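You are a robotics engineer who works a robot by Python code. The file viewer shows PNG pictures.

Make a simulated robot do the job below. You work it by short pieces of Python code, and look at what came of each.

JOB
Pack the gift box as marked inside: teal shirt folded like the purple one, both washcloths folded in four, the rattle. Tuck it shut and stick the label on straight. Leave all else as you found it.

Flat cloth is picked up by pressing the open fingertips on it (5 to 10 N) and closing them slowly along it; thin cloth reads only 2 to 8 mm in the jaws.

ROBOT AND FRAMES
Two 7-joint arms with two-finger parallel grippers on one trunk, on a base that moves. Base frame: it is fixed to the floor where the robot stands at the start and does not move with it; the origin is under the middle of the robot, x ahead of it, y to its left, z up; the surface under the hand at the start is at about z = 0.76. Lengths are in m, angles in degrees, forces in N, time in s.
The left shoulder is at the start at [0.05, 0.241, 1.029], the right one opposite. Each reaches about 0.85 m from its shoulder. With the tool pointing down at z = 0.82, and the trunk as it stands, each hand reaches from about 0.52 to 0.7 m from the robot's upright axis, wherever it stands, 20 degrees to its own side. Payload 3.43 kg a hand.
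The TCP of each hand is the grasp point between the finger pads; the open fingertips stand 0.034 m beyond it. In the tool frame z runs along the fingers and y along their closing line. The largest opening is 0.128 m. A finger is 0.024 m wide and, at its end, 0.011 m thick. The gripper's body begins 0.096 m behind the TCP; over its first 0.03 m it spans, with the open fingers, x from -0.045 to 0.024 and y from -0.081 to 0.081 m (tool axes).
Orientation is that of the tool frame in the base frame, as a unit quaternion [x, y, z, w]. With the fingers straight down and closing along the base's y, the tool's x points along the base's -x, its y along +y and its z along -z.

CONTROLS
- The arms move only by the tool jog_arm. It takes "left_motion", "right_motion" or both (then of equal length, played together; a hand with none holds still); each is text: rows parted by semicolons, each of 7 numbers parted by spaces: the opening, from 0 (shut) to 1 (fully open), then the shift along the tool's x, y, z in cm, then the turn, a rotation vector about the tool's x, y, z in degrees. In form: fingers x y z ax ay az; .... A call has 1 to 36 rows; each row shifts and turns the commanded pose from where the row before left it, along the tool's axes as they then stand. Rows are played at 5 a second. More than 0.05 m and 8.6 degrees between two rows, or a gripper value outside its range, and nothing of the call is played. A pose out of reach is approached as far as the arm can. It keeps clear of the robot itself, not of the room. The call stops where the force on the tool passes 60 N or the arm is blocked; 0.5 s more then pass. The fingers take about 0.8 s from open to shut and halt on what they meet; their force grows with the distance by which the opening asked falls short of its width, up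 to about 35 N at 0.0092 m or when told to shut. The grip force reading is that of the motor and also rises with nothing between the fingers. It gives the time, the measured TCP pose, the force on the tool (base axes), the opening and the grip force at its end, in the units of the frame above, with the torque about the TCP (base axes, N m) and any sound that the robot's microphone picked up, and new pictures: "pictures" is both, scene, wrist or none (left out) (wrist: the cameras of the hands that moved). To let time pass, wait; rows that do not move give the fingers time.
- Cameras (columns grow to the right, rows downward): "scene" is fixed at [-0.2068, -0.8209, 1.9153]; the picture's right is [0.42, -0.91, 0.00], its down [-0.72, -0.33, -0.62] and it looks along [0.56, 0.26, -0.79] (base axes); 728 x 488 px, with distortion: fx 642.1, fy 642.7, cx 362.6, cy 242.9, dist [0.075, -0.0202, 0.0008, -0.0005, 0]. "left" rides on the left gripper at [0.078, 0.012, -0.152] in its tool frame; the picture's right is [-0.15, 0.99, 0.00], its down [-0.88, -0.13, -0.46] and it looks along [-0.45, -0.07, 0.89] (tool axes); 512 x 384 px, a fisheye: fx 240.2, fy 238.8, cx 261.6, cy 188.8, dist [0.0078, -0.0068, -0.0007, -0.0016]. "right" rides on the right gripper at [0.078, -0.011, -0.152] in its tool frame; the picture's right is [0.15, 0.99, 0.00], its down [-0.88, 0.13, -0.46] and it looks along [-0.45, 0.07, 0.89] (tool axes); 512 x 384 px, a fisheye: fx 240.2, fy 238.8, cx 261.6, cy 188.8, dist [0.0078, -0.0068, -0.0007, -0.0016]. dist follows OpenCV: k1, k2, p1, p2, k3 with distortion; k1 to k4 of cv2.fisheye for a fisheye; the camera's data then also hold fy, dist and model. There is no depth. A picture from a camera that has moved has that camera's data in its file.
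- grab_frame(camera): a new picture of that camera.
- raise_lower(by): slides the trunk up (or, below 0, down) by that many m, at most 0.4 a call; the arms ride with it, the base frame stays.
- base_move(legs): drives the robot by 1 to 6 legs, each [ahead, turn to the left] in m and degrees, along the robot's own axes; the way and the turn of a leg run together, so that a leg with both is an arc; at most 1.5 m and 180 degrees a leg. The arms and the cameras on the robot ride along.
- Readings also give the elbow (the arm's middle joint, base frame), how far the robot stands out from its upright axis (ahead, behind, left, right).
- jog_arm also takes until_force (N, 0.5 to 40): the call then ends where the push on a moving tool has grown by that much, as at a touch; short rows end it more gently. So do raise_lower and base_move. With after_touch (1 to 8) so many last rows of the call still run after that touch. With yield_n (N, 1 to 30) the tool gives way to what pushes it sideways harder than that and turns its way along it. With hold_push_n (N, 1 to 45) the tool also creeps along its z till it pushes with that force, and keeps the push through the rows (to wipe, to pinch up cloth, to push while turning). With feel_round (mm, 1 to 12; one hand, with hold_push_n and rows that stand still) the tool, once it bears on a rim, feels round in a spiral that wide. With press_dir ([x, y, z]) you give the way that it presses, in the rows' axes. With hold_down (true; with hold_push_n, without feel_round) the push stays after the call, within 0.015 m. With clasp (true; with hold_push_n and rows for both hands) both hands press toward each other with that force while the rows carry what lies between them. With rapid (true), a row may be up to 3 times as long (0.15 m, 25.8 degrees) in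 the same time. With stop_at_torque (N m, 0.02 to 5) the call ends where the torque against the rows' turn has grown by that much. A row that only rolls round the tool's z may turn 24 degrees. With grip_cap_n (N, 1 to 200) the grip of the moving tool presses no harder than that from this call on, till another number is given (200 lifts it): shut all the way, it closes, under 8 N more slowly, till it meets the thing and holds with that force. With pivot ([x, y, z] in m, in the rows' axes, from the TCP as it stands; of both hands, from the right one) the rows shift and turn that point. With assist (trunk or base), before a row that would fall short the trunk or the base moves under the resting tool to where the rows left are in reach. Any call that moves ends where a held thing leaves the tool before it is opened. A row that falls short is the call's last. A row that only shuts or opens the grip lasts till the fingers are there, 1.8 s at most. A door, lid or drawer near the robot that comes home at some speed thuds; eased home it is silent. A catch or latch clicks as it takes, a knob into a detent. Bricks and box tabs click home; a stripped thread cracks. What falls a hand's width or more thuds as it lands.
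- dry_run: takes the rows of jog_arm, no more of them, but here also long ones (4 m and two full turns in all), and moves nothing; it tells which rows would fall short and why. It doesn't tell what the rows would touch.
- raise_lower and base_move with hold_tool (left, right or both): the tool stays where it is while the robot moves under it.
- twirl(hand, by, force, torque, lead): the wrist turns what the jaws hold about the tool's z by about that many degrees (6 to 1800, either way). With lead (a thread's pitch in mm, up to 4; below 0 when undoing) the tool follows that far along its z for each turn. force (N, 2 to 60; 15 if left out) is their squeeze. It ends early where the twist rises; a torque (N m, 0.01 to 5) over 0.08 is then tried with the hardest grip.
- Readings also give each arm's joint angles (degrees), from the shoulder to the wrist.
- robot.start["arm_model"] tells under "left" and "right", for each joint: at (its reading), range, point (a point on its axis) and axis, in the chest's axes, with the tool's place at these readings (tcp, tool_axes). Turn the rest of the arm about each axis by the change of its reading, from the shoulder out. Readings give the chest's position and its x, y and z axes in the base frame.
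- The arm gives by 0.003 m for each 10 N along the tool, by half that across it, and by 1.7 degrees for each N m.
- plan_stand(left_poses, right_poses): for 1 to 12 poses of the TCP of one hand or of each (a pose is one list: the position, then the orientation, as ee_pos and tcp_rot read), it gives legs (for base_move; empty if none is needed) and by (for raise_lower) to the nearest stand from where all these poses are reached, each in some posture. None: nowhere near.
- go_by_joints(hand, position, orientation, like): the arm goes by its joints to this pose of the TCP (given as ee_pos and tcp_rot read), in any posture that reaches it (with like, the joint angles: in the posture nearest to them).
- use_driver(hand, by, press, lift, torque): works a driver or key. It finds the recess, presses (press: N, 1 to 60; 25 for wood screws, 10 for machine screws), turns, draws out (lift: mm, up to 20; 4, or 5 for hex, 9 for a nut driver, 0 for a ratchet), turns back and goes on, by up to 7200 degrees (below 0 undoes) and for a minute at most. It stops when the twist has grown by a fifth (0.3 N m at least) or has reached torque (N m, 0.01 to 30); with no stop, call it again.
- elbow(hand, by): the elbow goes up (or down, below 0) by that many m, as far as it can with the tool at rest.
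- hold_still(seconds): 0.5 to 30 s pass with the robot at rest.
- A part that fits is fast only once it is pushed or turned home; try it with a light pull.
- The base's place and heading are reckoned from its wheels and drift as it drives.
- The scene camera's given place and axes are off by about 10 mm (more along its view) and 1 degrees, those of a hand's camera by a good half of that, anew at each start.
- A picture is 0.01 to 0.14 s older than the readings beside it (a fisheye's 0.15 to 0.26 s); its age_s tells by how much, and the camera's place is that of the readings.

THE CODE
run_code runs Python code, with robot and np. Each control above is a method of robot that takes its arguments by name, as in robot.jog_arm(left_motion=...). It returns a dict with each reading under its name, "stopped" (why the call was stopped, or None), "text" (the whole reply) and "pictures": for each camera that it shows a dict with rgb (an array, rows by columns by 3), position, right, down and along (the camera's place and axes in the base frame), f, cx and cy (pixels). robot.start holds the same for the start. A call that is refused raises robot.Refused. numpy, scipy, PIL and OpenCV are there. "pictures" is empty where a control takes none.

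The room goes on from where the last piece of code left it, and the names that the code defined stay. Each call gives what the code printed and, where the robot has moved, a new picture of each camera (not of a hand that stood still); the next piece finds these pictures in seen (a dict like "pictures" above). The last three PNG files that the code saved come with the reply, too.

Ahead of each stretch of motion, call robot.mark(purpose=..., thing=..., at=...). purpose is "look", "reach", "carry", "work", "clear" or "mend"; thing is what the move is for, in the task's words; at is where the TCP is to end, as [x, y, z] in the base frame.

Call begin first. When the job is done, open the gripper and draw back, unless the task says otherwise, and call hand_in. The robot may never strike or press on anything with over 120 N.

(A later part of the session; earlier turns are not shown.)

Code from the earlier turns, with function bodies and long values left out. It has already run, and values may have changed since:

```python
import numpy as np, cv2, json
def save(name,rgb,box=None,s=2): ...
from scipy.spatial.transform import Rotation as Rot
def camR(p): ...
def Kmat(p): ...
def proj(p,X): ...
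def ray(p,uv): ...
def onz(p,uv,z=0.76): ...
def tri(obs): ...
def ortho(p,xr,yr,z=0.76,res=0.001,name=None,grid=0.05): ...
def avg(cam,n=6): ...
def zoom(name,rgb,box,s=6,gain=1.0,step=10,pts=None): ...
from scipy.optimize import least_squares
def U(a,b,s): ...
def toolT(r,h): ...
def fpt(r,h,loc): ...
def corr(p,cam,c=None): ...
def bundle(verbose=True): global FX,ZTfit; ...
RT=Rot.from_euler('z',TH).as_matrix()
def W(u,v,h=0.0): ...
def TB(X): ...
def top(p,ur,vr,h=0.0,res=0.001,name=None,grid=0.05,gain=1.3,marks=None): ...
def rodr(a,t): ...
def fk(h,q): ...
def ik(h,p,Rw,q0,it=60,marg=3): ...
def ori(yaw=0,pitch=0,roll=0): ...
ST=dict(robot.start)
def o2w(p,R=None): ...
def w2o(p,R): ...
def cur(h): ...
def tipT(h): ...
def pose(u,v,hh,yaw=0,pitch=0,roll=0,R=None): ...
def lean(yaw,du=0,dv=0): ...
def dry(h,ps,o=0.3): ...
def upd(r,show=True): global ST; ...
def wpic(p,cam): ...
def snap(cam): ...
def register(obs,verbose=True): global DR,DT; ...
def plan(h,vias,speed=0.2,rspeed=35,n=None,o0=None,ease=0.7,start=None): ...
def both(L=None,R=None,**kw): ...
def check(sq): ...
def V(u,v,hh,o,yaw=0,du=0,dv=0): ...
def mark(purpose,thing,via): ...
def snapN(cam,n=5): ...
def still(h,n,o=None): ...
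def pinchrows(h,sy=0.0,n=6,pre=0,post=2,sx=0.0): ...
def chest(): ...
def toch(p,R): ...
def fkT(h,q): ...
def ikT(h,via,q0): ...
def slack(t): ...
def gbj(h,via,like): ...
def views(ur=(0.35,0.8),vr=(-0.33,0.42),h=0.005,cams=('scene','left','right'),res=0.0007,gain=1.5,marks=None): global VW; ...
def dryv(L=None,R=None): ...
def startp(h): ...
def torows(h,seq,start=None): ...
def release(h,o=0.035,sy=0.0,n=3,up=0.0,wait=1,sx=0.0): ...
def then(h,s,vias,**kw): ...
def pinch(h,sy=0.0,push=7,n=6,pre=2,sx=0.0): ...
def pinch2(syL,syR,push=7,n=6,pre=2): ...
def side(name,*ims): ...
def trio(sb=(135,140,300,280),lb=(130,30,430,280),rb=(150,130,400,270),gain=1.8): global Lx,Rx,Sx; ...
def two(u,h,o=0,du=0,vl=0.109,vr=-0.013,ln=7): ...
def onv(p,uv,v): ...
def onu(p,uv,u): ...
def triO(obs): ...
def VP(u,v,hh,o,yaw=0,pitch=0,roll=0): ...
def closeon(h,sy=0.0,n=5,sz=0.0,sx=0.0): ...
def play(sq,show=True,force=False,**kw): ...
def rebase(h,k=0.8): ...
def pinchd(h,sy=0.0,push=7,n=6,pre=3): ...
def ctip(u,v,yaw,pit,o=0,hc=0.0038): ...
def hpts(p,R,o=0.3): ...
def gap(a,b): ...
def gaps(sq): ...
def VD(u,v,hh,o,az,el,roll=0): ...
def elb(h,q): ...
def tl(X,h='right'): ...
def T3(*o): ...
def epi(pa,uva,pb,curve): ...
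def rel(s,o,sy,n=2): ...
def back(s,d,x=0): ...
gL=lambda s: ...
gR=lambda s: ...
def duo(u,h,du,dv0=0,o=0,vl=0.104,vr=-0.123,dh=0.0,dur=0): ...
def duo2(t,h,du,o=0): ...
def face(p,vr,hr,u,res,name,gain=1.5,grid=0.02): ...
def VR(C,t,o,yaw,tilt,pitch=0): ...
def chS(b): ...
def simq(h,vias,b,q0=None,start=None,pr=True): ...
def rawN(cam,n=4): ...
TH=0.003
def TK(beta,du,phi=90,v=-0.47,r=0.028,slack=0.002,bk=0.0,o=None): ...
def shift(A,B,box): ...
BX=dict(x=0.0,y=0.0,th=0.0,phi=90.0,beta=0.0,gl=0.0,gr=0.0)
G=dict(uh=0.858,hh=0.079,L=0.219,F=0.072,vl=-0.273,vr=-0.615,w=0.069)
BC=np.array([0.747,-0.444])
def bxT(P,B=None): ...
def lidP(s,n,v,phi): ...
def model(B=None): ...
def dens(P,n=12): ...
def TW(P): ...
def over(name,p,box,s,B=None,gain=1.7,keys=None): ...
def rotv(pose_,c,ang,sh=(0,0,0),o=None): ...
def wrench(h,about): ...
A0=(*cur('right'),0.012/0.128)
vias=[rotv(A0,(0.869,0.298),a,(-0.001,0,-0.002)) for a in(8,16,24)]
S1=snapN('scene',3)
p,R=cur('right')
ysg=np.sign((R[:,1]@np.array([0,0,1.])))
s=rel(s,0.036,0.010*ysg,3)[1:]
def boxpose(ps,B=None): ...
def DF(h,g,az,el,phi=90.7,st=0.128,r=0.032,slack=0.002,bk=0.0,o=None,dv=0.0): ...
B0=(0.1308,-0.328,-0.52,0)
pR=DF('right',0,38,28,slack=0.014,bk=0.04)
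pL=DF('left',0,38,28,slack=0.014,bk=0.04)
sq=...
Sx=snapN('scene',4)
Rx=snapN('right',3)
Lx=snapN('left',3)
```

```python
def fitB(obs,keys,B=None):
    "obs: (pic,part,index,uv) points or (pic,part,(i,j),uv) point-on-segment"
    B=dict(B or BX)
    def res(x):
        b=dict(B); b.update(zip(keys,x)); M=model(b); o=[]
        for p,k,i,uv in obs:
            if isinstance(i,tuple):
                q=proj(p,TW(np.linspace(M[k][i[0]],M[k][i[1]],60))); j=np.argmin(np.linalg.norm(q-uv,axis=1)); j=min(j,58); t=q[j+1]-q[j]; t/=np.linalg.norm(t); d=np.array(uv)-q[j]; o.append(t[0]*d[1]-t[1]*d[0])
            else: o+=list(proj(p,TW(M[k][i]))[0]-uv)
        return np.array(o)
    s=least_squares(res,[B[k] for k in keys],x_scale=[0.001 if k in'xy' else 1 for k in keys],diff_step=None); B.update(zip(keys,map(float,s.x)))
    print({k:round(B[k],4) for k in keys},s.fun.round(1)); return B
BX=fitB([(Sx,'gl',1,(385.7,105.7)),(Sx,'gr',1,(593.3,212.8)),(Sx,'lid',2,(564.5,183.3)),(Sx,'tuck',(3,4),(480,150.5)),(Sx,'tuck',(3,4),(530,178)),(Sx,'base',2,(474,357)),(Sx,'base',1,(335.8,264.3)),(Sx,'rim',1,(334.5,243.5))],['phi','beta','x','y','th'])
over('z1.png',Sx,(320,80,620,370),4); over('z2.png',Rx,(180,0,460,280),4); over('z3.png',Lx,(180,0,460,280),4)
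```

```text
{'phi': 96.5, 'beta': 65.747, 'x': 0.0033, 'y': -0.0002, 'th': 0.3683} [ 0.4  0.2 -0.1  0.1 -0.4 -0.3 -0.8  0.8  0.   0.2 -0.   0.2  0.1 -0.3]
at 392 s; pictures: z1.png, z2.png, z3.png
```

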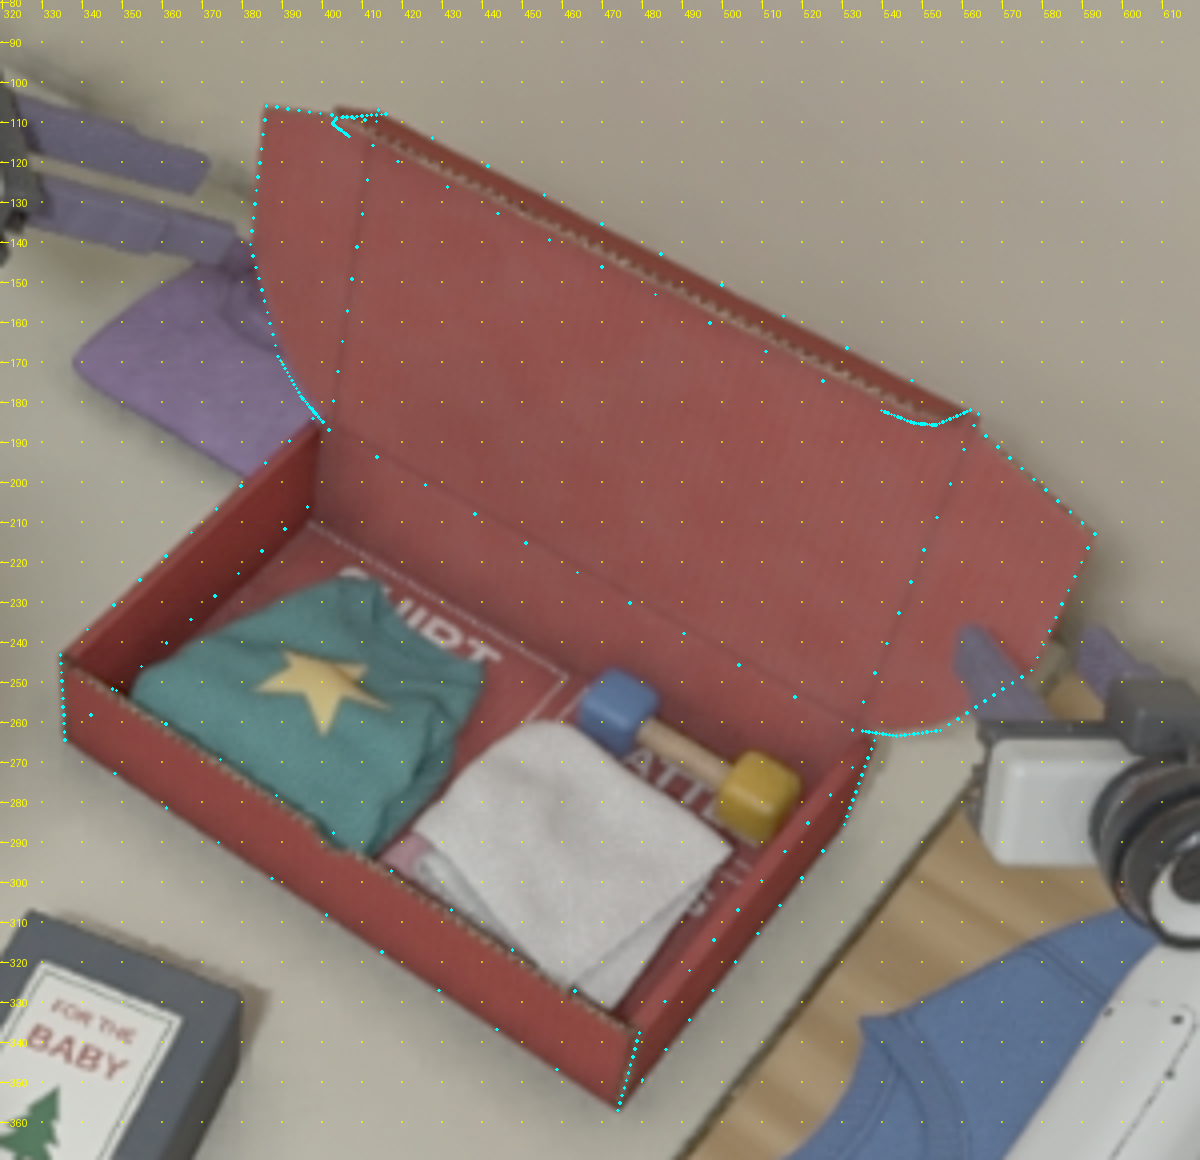

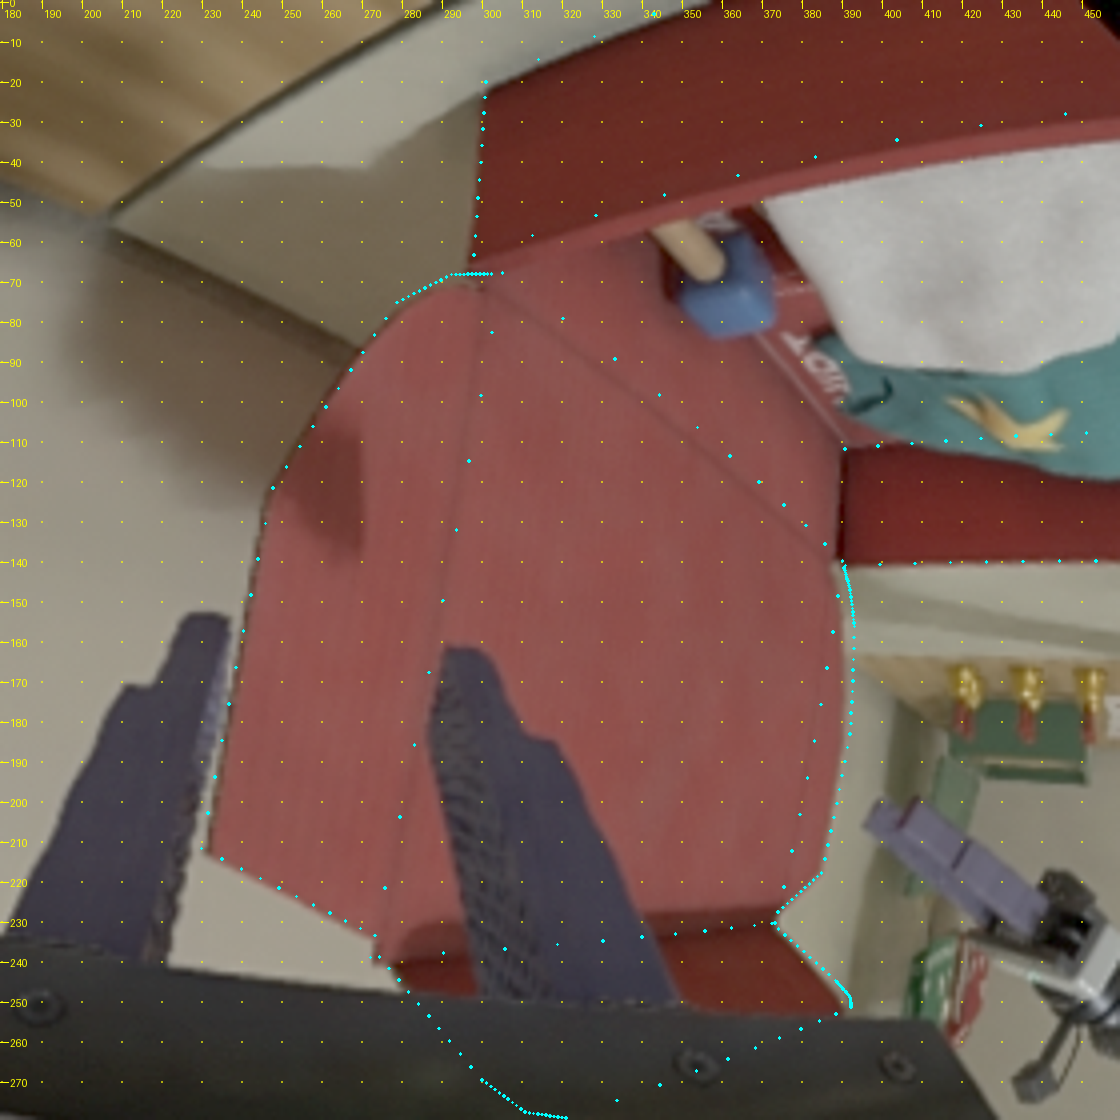

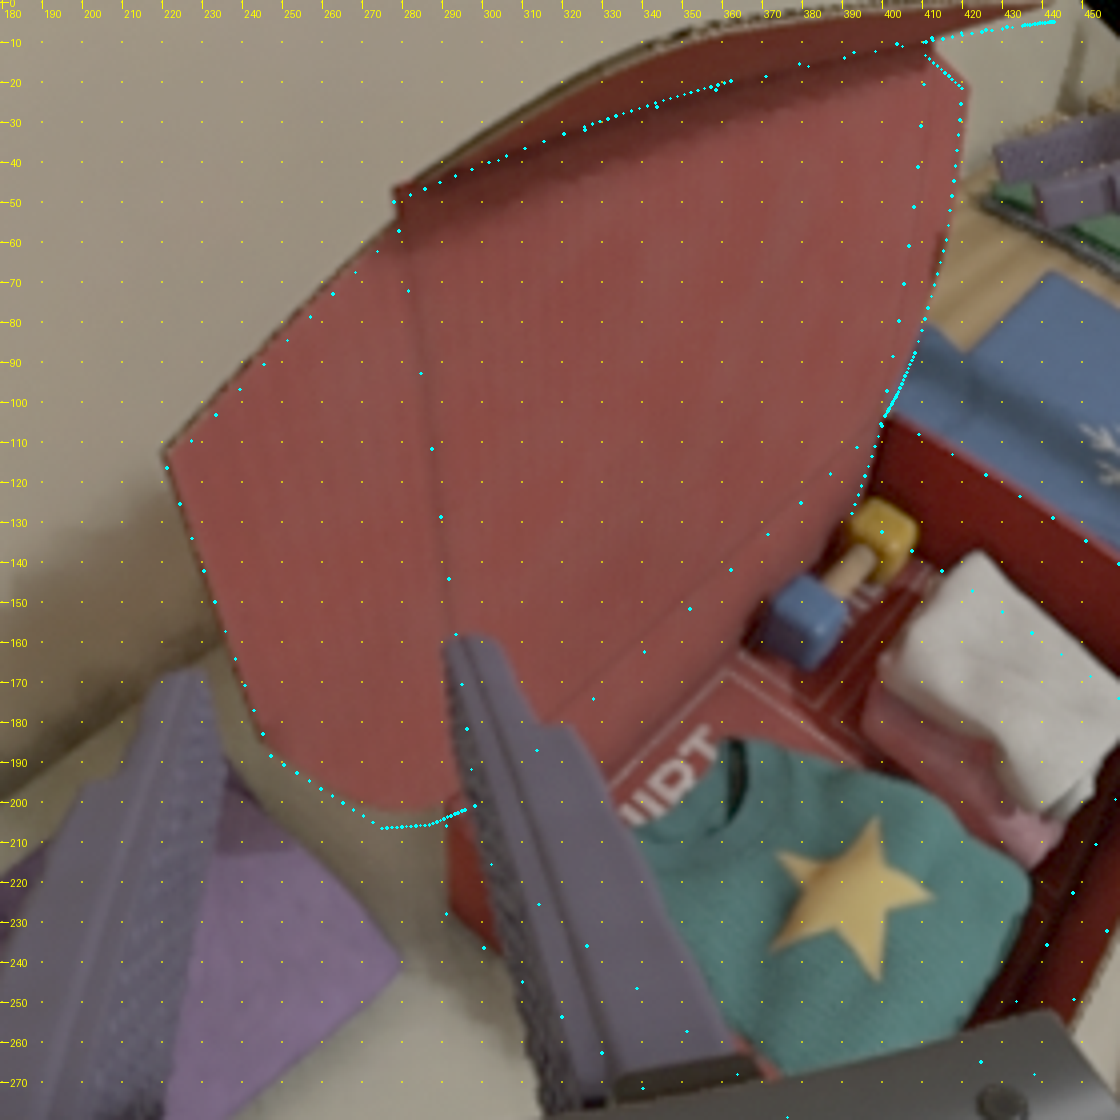

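```python
G.update(hh=0.081,L=0.218); BX.update(beta=60)
def DF2(h,g,az,el,phi,ov=0.033,sc=0.16,**k):
    rel_=np.radians(max(90-g-az,0)); E=np.radians(el)
    return DF(h,g,az,el,phi=phi,st=sc-(ov-0.012*np.sin(E))*np.tan(E),r=0.069-ov/np.cos(rel_),**k)
keysF=[(10,36,25,96),(22,32,29,95),(35,27,34,94),(48,21,39,93),(61,14,44,92),(74,7,49,91),(86,-1,53,90)]
sq={}
for h in('right','left'):
    s=plan(h,[DF2(h,0,38,22,96.5,slack=0.014,bk=0.03),DF2(h,0,38,22,96.5,slack=0.009,bk=0.003)],n=5,ease=0.3)
    for g,az,el,ph in keysF: s=then(h,s,[DF2(h,g,az,el,ph)],n=2,ease=0)
    sq[h]=s+[s[-1]]*2
print(gaps(sq),check(sq),[round(x[2]*0.128,3) for x in sq['right']])
mark('work','gift box side flaps',sq['right'][-1])
r=play(sq); print(ST['left_grasp_force'],ST['right_grasp_force'])
Sx=snapN('scene',4); Rx=snapN('right',3); Lx=snapN('left',3)
BX.update(gl=86,gr=86,phi=90)
over('z1.png',Sx,(320,80,620,370),4); over('z2.png',Rx,(130,0,410,280),4); over('z3.png',Lx,(130,0,410,280),4)
```

```text
0.165 every row is in reach [np.float64(0.05), np.float64(0.055), np.float64(0.059), np.float64(0.056), np.float64(0.054), np.float64(0.046), np.float64(0.037), np.float64(0.033), np.float64(0.029), np.float64(0.026), np.float64(0.023), np.float64(0.02), np.float64(0.018), np.float64(0.016), np.float64(0.014), np.float64(0.012), np.float64(0.01), np.float64(0.009), np.float64(0.008), np.float64(0.008), np.float64(0.008)]
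t 396.3 stopped None {'left_mean force': [0.88, 2.01, 0.99], 'right_mean force': [-1.19, -1.9, 1.38]}
   right tip [ 0.8185 -0.6184  0.2111] open 0.0091 F [ 0.2 -1.3  0.8] err mm [0.  0.2 1.1] deg 0.22 rows 21 q [128.0, 38.0, -123.0, 76.0, 99.0, -59.0, 36.0]
   left tip [ 0.816  -0.2677  0.2107] open 0.0083 F [0.4 2.2 1.3] err mm [-0.2  1.2  0.7] deg 0.33 rows 21 q [119.0, 12.0, -108.0, 68.0, -91.0, 70.0, 59.0]
1.1 1.8
at 396 s; pictures: scene, right, left, z1.png, z2.png, z3.png
```

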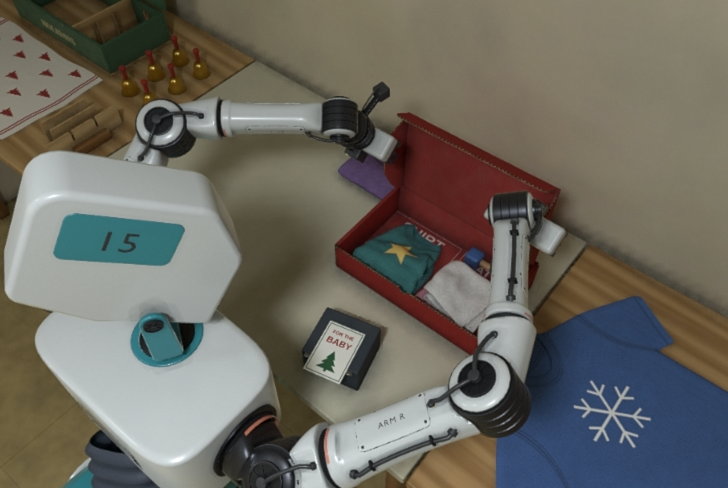

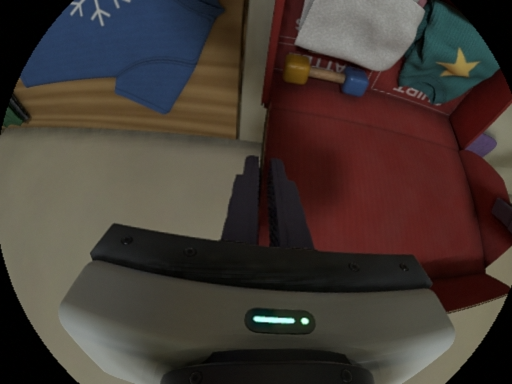

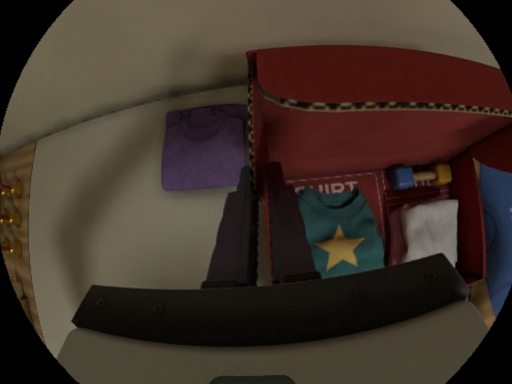

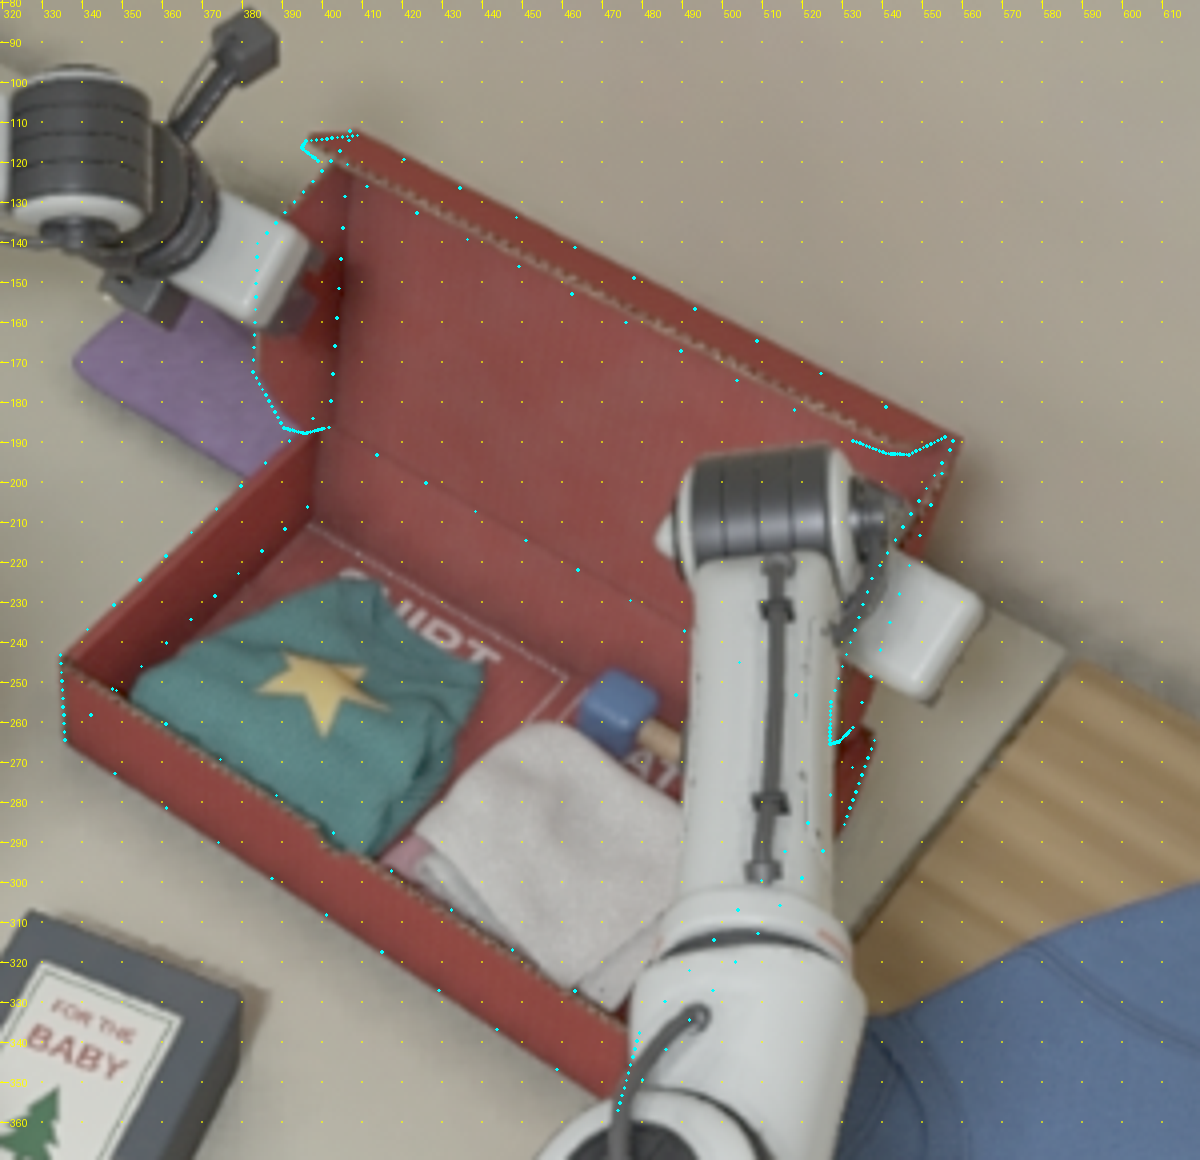

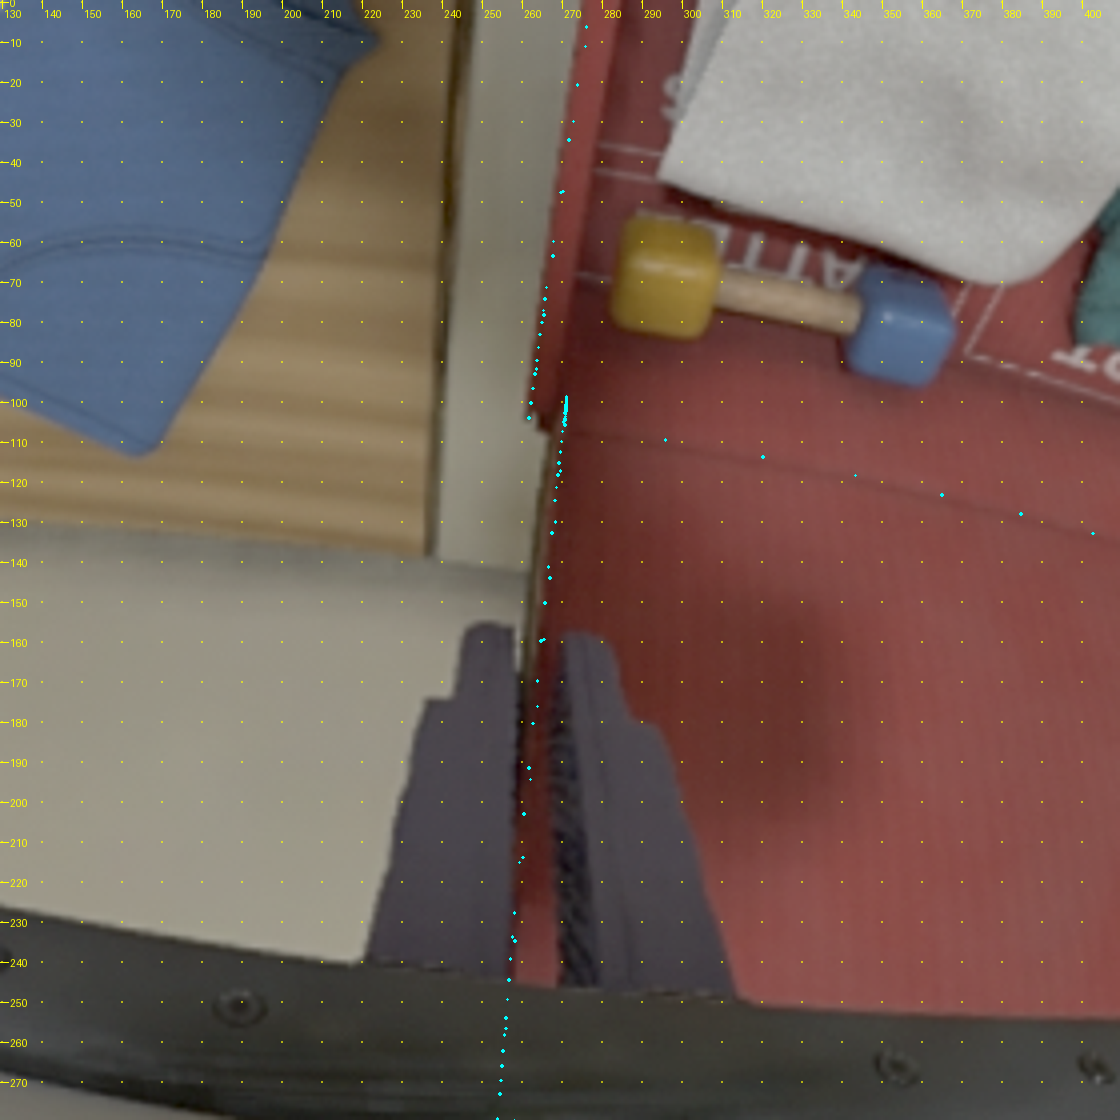

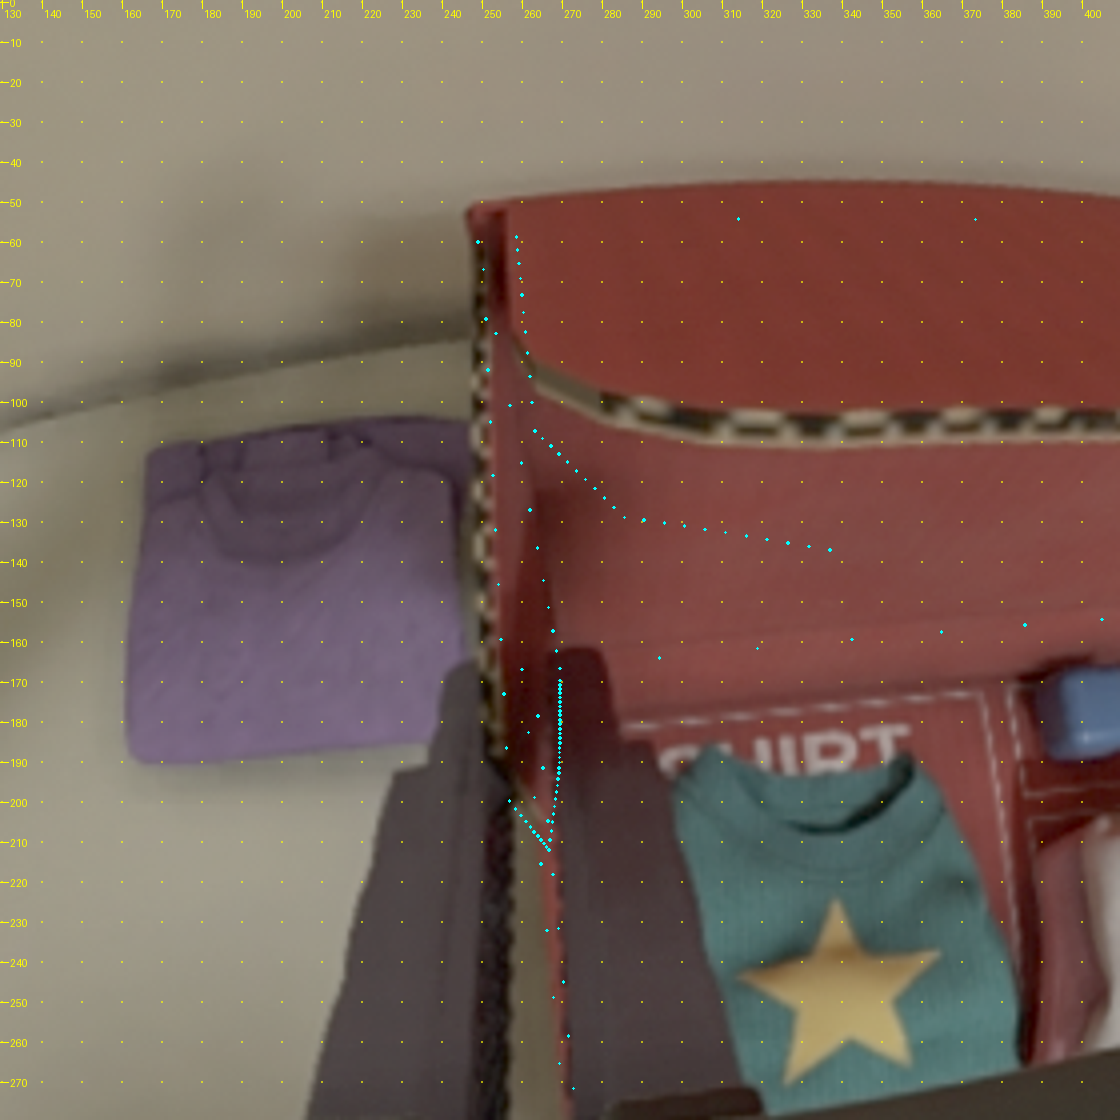

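```python
sq={}
for h in('right','left'):
    s=plan(h,[DF2(h,92,-4,54,90,dv=-0.001,o=0.005),DF2(h,97,-7,54,90,dv=-0.002,o=0)],n=2,ease=0)
    sq[h]=s+[s[-1]]*3
r=play(sq,grip_cap_n=12); print(ST['left_grasp_force'],ST['right_grasp_force'])
ok=all(np.linalg.norm(ST[h+'_wrist_force'])<10 and 0.0005<ST[h+'_opening']<0.006 for h in sq)
if ok:
    sq={h:plan(h,[DF2(h,97,-7,54,ph,dv=-0.002,o=0) for ph in(83,76,69,62,56)],n=8,ease=0.5) for h in sq}
    for h in sq: sq[h]+=[sq[h][-1]]*2
    mark('work','gift box lid',DF2('right',97,-7,54,37,dv=-0.002,o=0))
    r=play(sq,until_force=10); BX.update(phi=56)
Sx=snapN('scene',4); Rx=snapN('right',3); Lx=snapN('left',3)
BX.update(gl=97,gr=97,beta=53)
over('z1.png',Sx,(320,80,620,370),4); over('z2.png',Rx,(130,0,410,280),4,keys=['rim','base','tuck']); over('z3.png',Lx,(130,0,410,280),4,keys=['rim','base','tuck'])
```

```text
t 397.9 stopped None {'left_mean force': [0.79, -0.31, 2.39], 'right_mean force': [-0.7, 1.6, 0.29]}
   right tip [ 0.8167 -0.6106  0.2092] open 0.0029 F [ 0.6  2.7 -0.7] err mm [-1.8  0.4  0.3] deg 0.4 rows 5 q [128.0, 34.0, -124.0, 75.0, 98.0, -61.0, 43.0]
   left tip [ 0.8155 -0.276   0.2109] open 0.0026 F [ 1.2 -0.3  2.4] err mm [-1.   0.4  1.9] deg 0.44 rows 5 q [119.0, 7.0, -108.0, 62.0, -90.0, 74.0, 63.0]
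11.6 11.9
t 402.5 stopped None {'left_mean force': [-0.08, -2.44, 3.01], 'right_mean force': [1.03, 1.75, 0.18]}
   right tip [ 0.754  -0.6129  0.1612] open 0.003 F [ 1.8  1.4 -0.5] err mm [-0.8 -1.5 -0.7] deg 0.6 rows 10 q [115.0, 61.0, -122.0, 124.0, 19.0, -59.0, 100.0]
   left tip [ 0.7526 -0.2768  0.1643] open 0.0027 F [ 1.3 -1.8  3.1] err mm [-0.   0.3  2.5] deg 0.77 rows 10 q [121.0, 11.0, -125.0, 111.0, -141.0, 77.0, 126.0]
at 403 s; pictures: scene, right, left, z1.png, z2.png, z3.png
```

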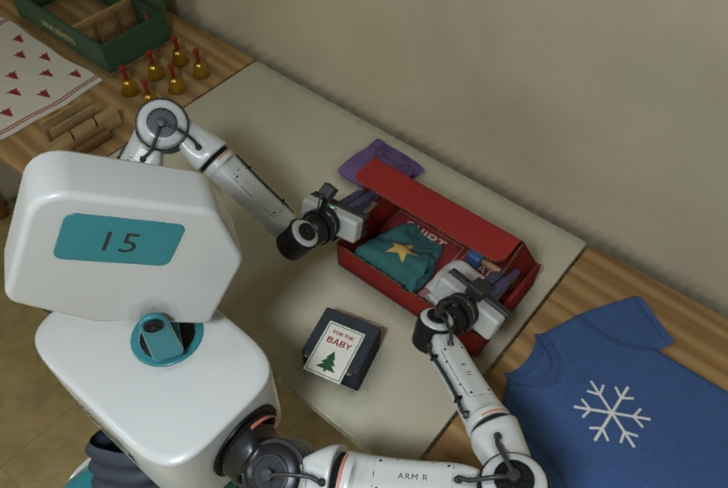

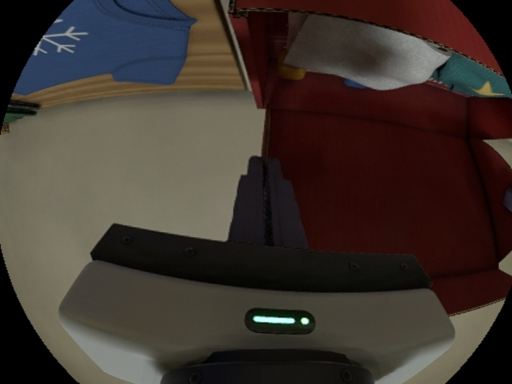

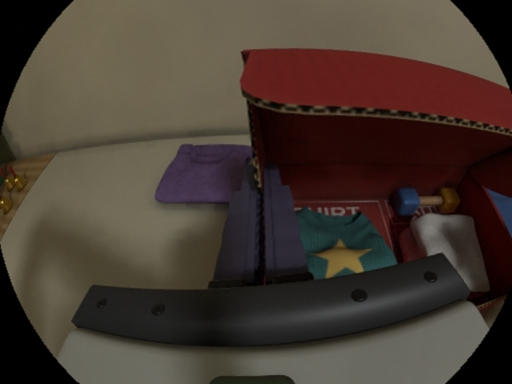

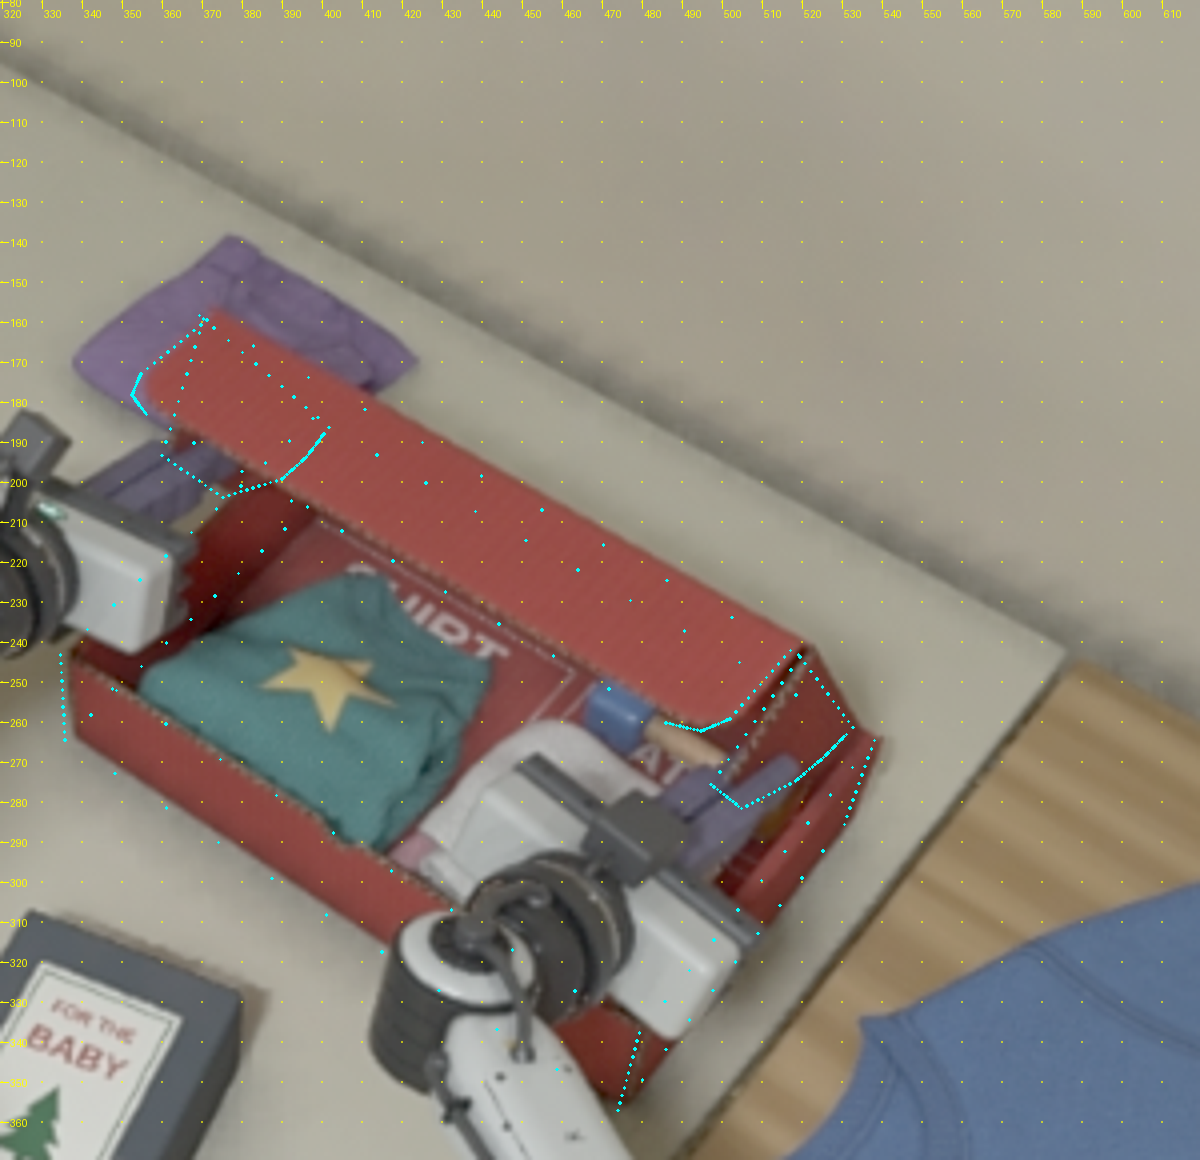

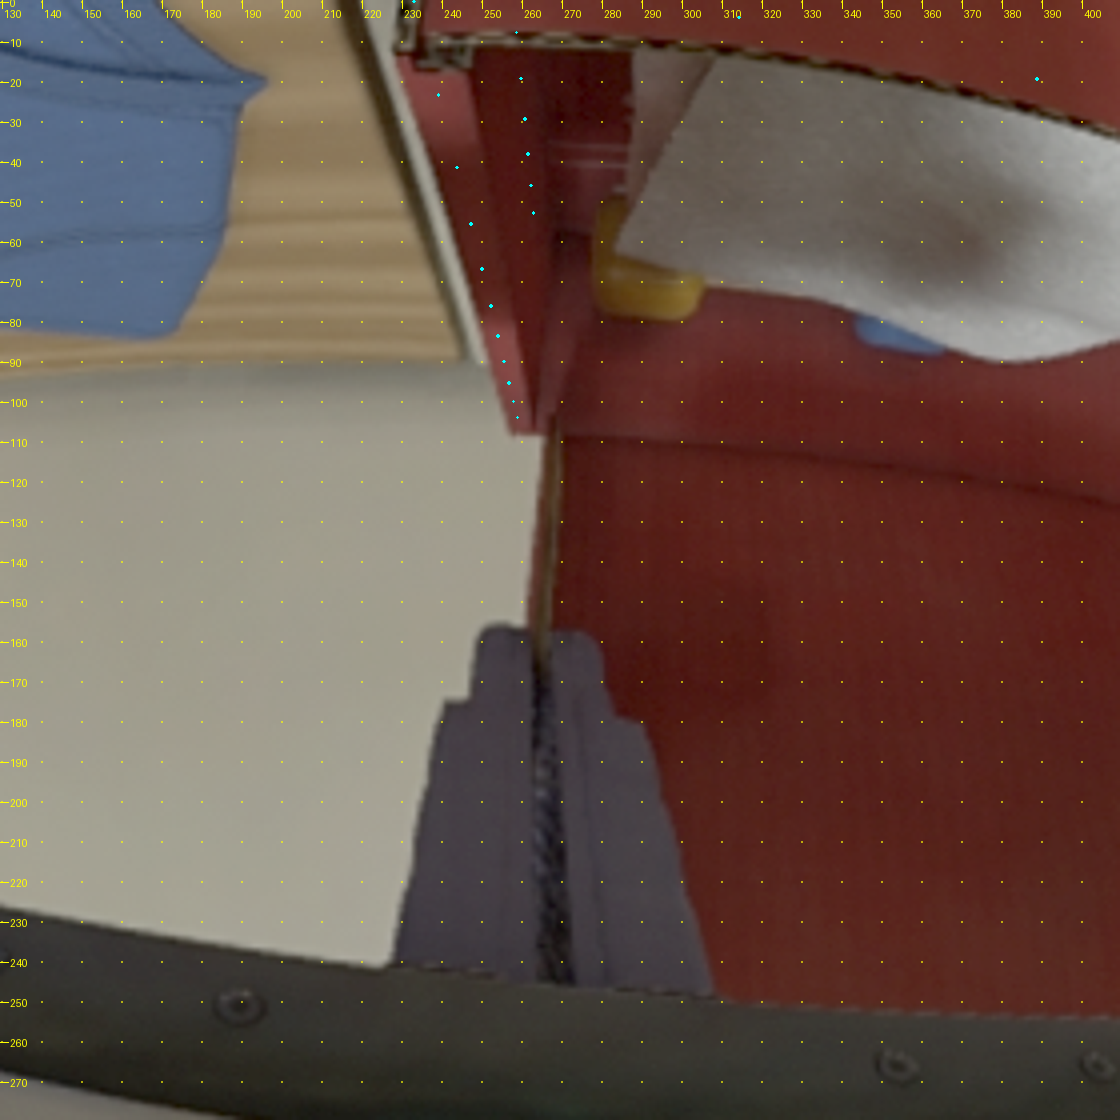

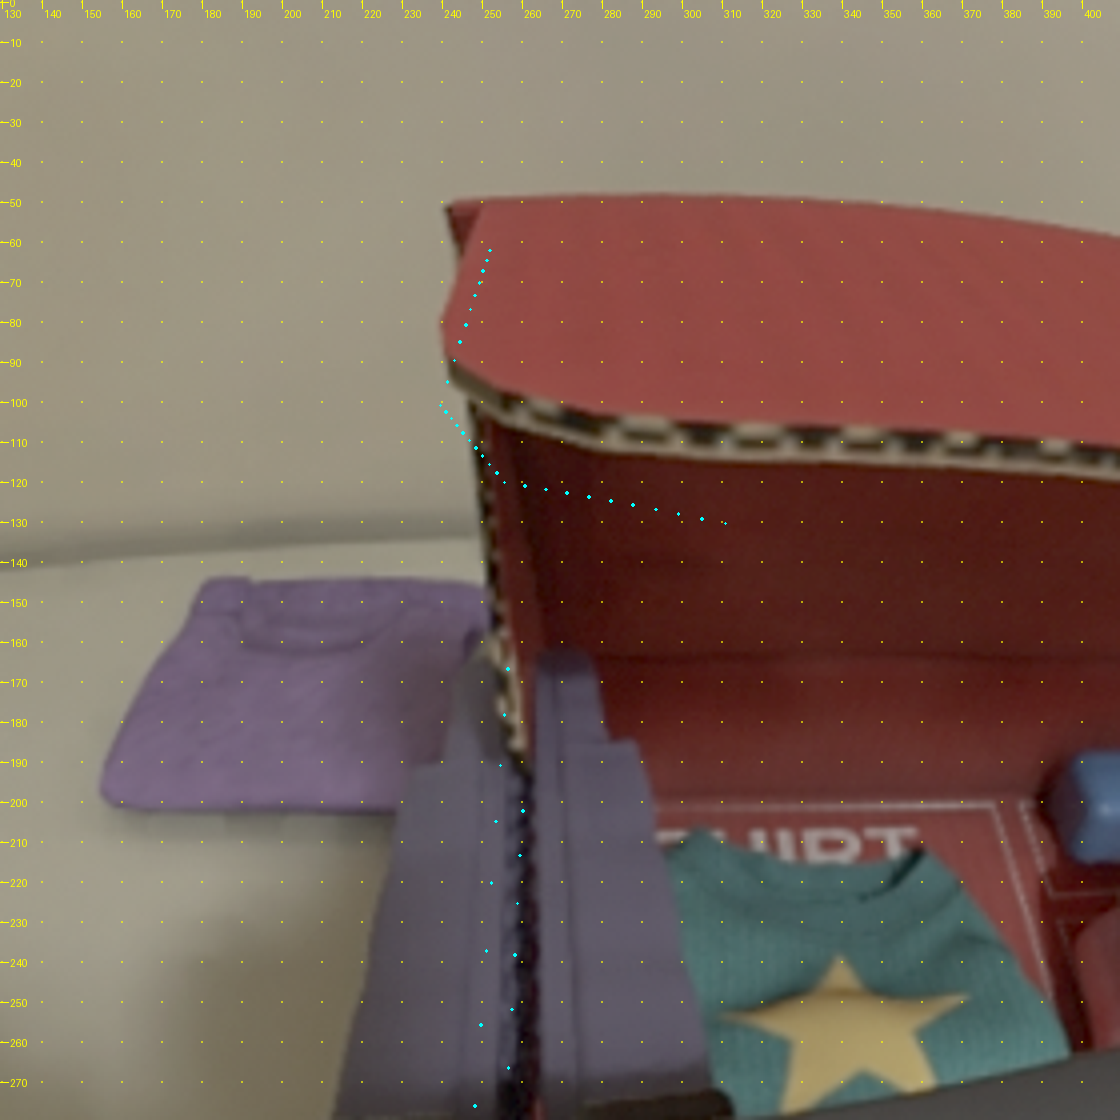

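```python
BX=fitB([(Sx,'base',1,(338.3,263.2)),(Sx,'rim',1,(337,242.5)),(Sx,'base',2,(476,355.5)),(Sx,'rim',3,(540.3,264)),(Sx,'lid',2,(522.5,240.5)),(Sx,'lid',1,(372.5,156))],['phi','x','y','th'])
Rx=snapN('right',6); Lx=snapN('left',6)
zoom('z1.png',Rx['rgb'],(400,50,512,230),6,2.4)
zoom('z2.png',Lx['rgb'],(400,100,512,300),5,2.4)
zoom('z3.png',Sx['rgb'],(335,150,425,240),11,2.0)
for h in('left','right'): print(wrench(h,(0.866,-0.444,0.081)))
```

```text
{'phi': 56.7995, 'x': 0.0086, 'y': -0.0022, 'th': 0.2831} [-0.3  0.2 -0.1 -0.4  0.2  0.4 -0.  -0.4 -0.   0.1  0.2 -0. ]
(array([ 1.3, -1.8,  3.1]), array([ 0.8 ,  0.57, -0.21]))
(array([ 1.8,  1.4, -0.5]), array([-0.13,  0.03,  0.29]))
at 403 s; pictures: z1.png, z2.png, z3.png
```

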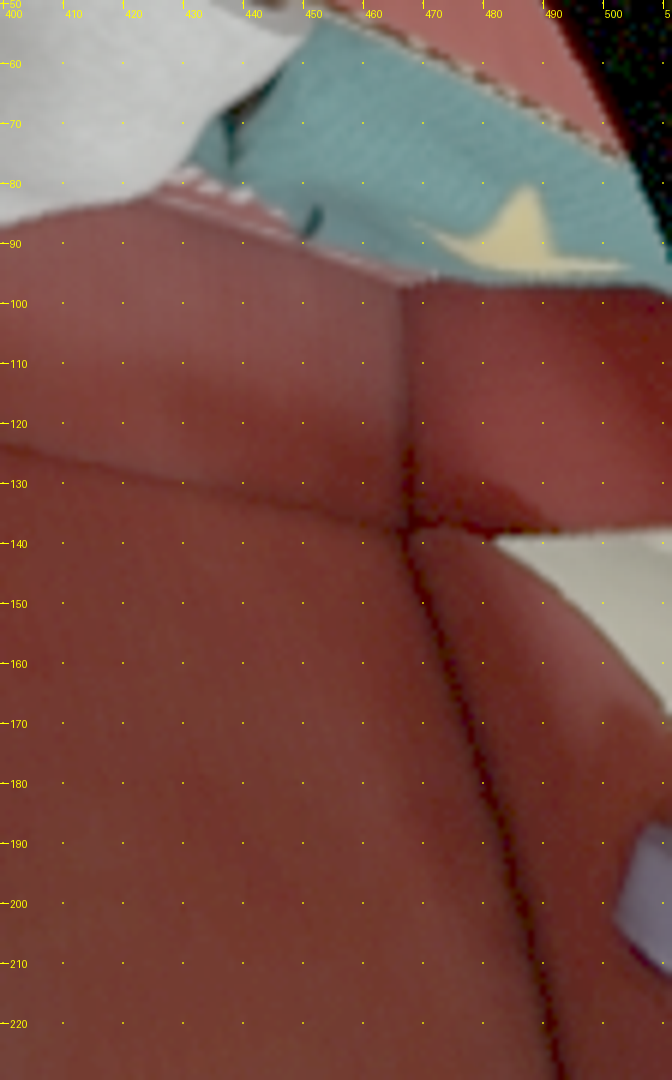

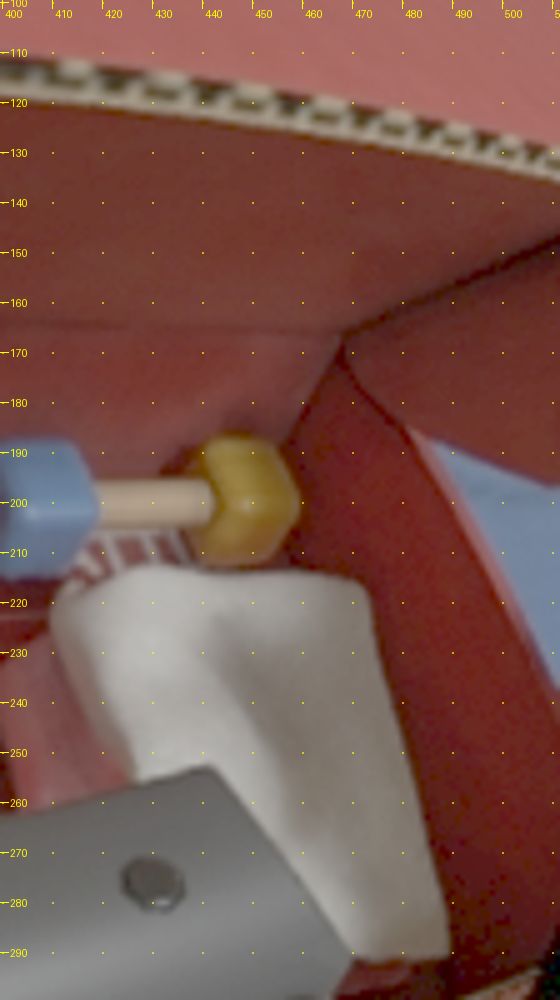

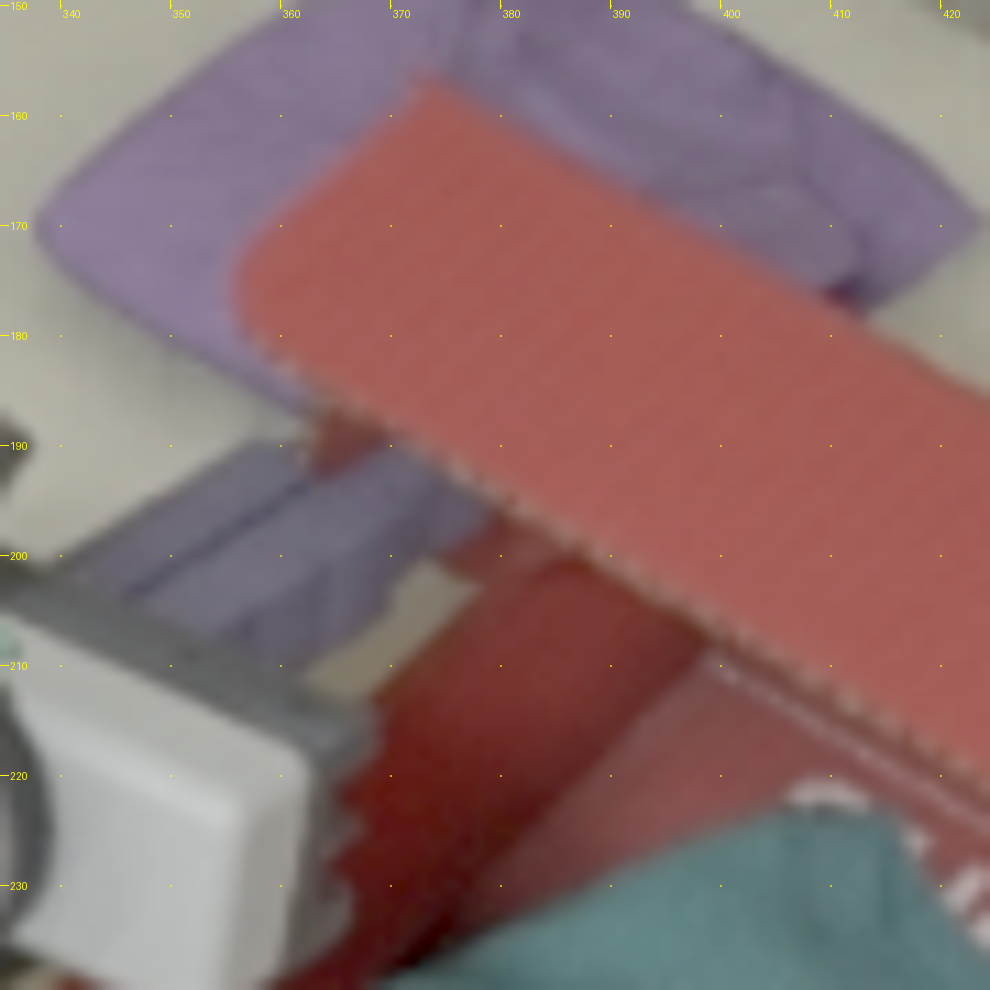

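```python
hc=(0.868,0.079)
sq={}
for h in('right','left'):
    A0=(*startp(h),0.0)
    sq[h]=plan(h,[rotv(A0,hc,a) for a in(7,14,21)],n=5,ease=0.4); sq[h]+=[sq[h][-1]]*2
r=play(sq,until_force=9)
Sx=snapN('scene',4); Rx=snapN('right',5); Lx=snapN('left',5)
BX.update(phi=36)
over('z1.png',Sx,(320,130,580,370),4.0.__int__()); zoom('z2.png',Rx['rgb'],(180,0,512,280),4,2.3); zoom('z3.png',Lx['rgb'],(180,30,512,300),4,2.3)
for h in('left','right'): print(wrench(h,(0.866,-0.444,0.081)))
```

```text
t 405.7 stopped None {'left_mean force': [-0.79, -2.72, 4.52], 'right_mean force': [1.28, 1.71, 0.44]}
   right tip [ 0.7318 -0.6114  0.1157] open 0.003 F [0.3 2.7 0.5] err mm [-0.8  0.2 -0.2] deg 0.54 rows 7 q [89.0, 60.0, -123.0, 123.0, -30.0, -74.0, 125.0]
   left tip [ 0.7288 -0.2771  0.1174] open 0.0027 F [ 0.2 -2.2  5.8] err mm [-1.8 -0.   2.2] deg 0.81 rows 7 q [108.0, -2.0, -140.0, 110.0, -164.0, 101.0, 149.0]
(array([ 0.2, -2.2,  5.8]), array([1.25, 0.83, 0.14]))
(array([0.3, 2.7, 0.5]), array([-0.33, -0.22, -0.14]))
at 406 s; pictures: scene, right, left, z1.png, z2.png, z3.png
```

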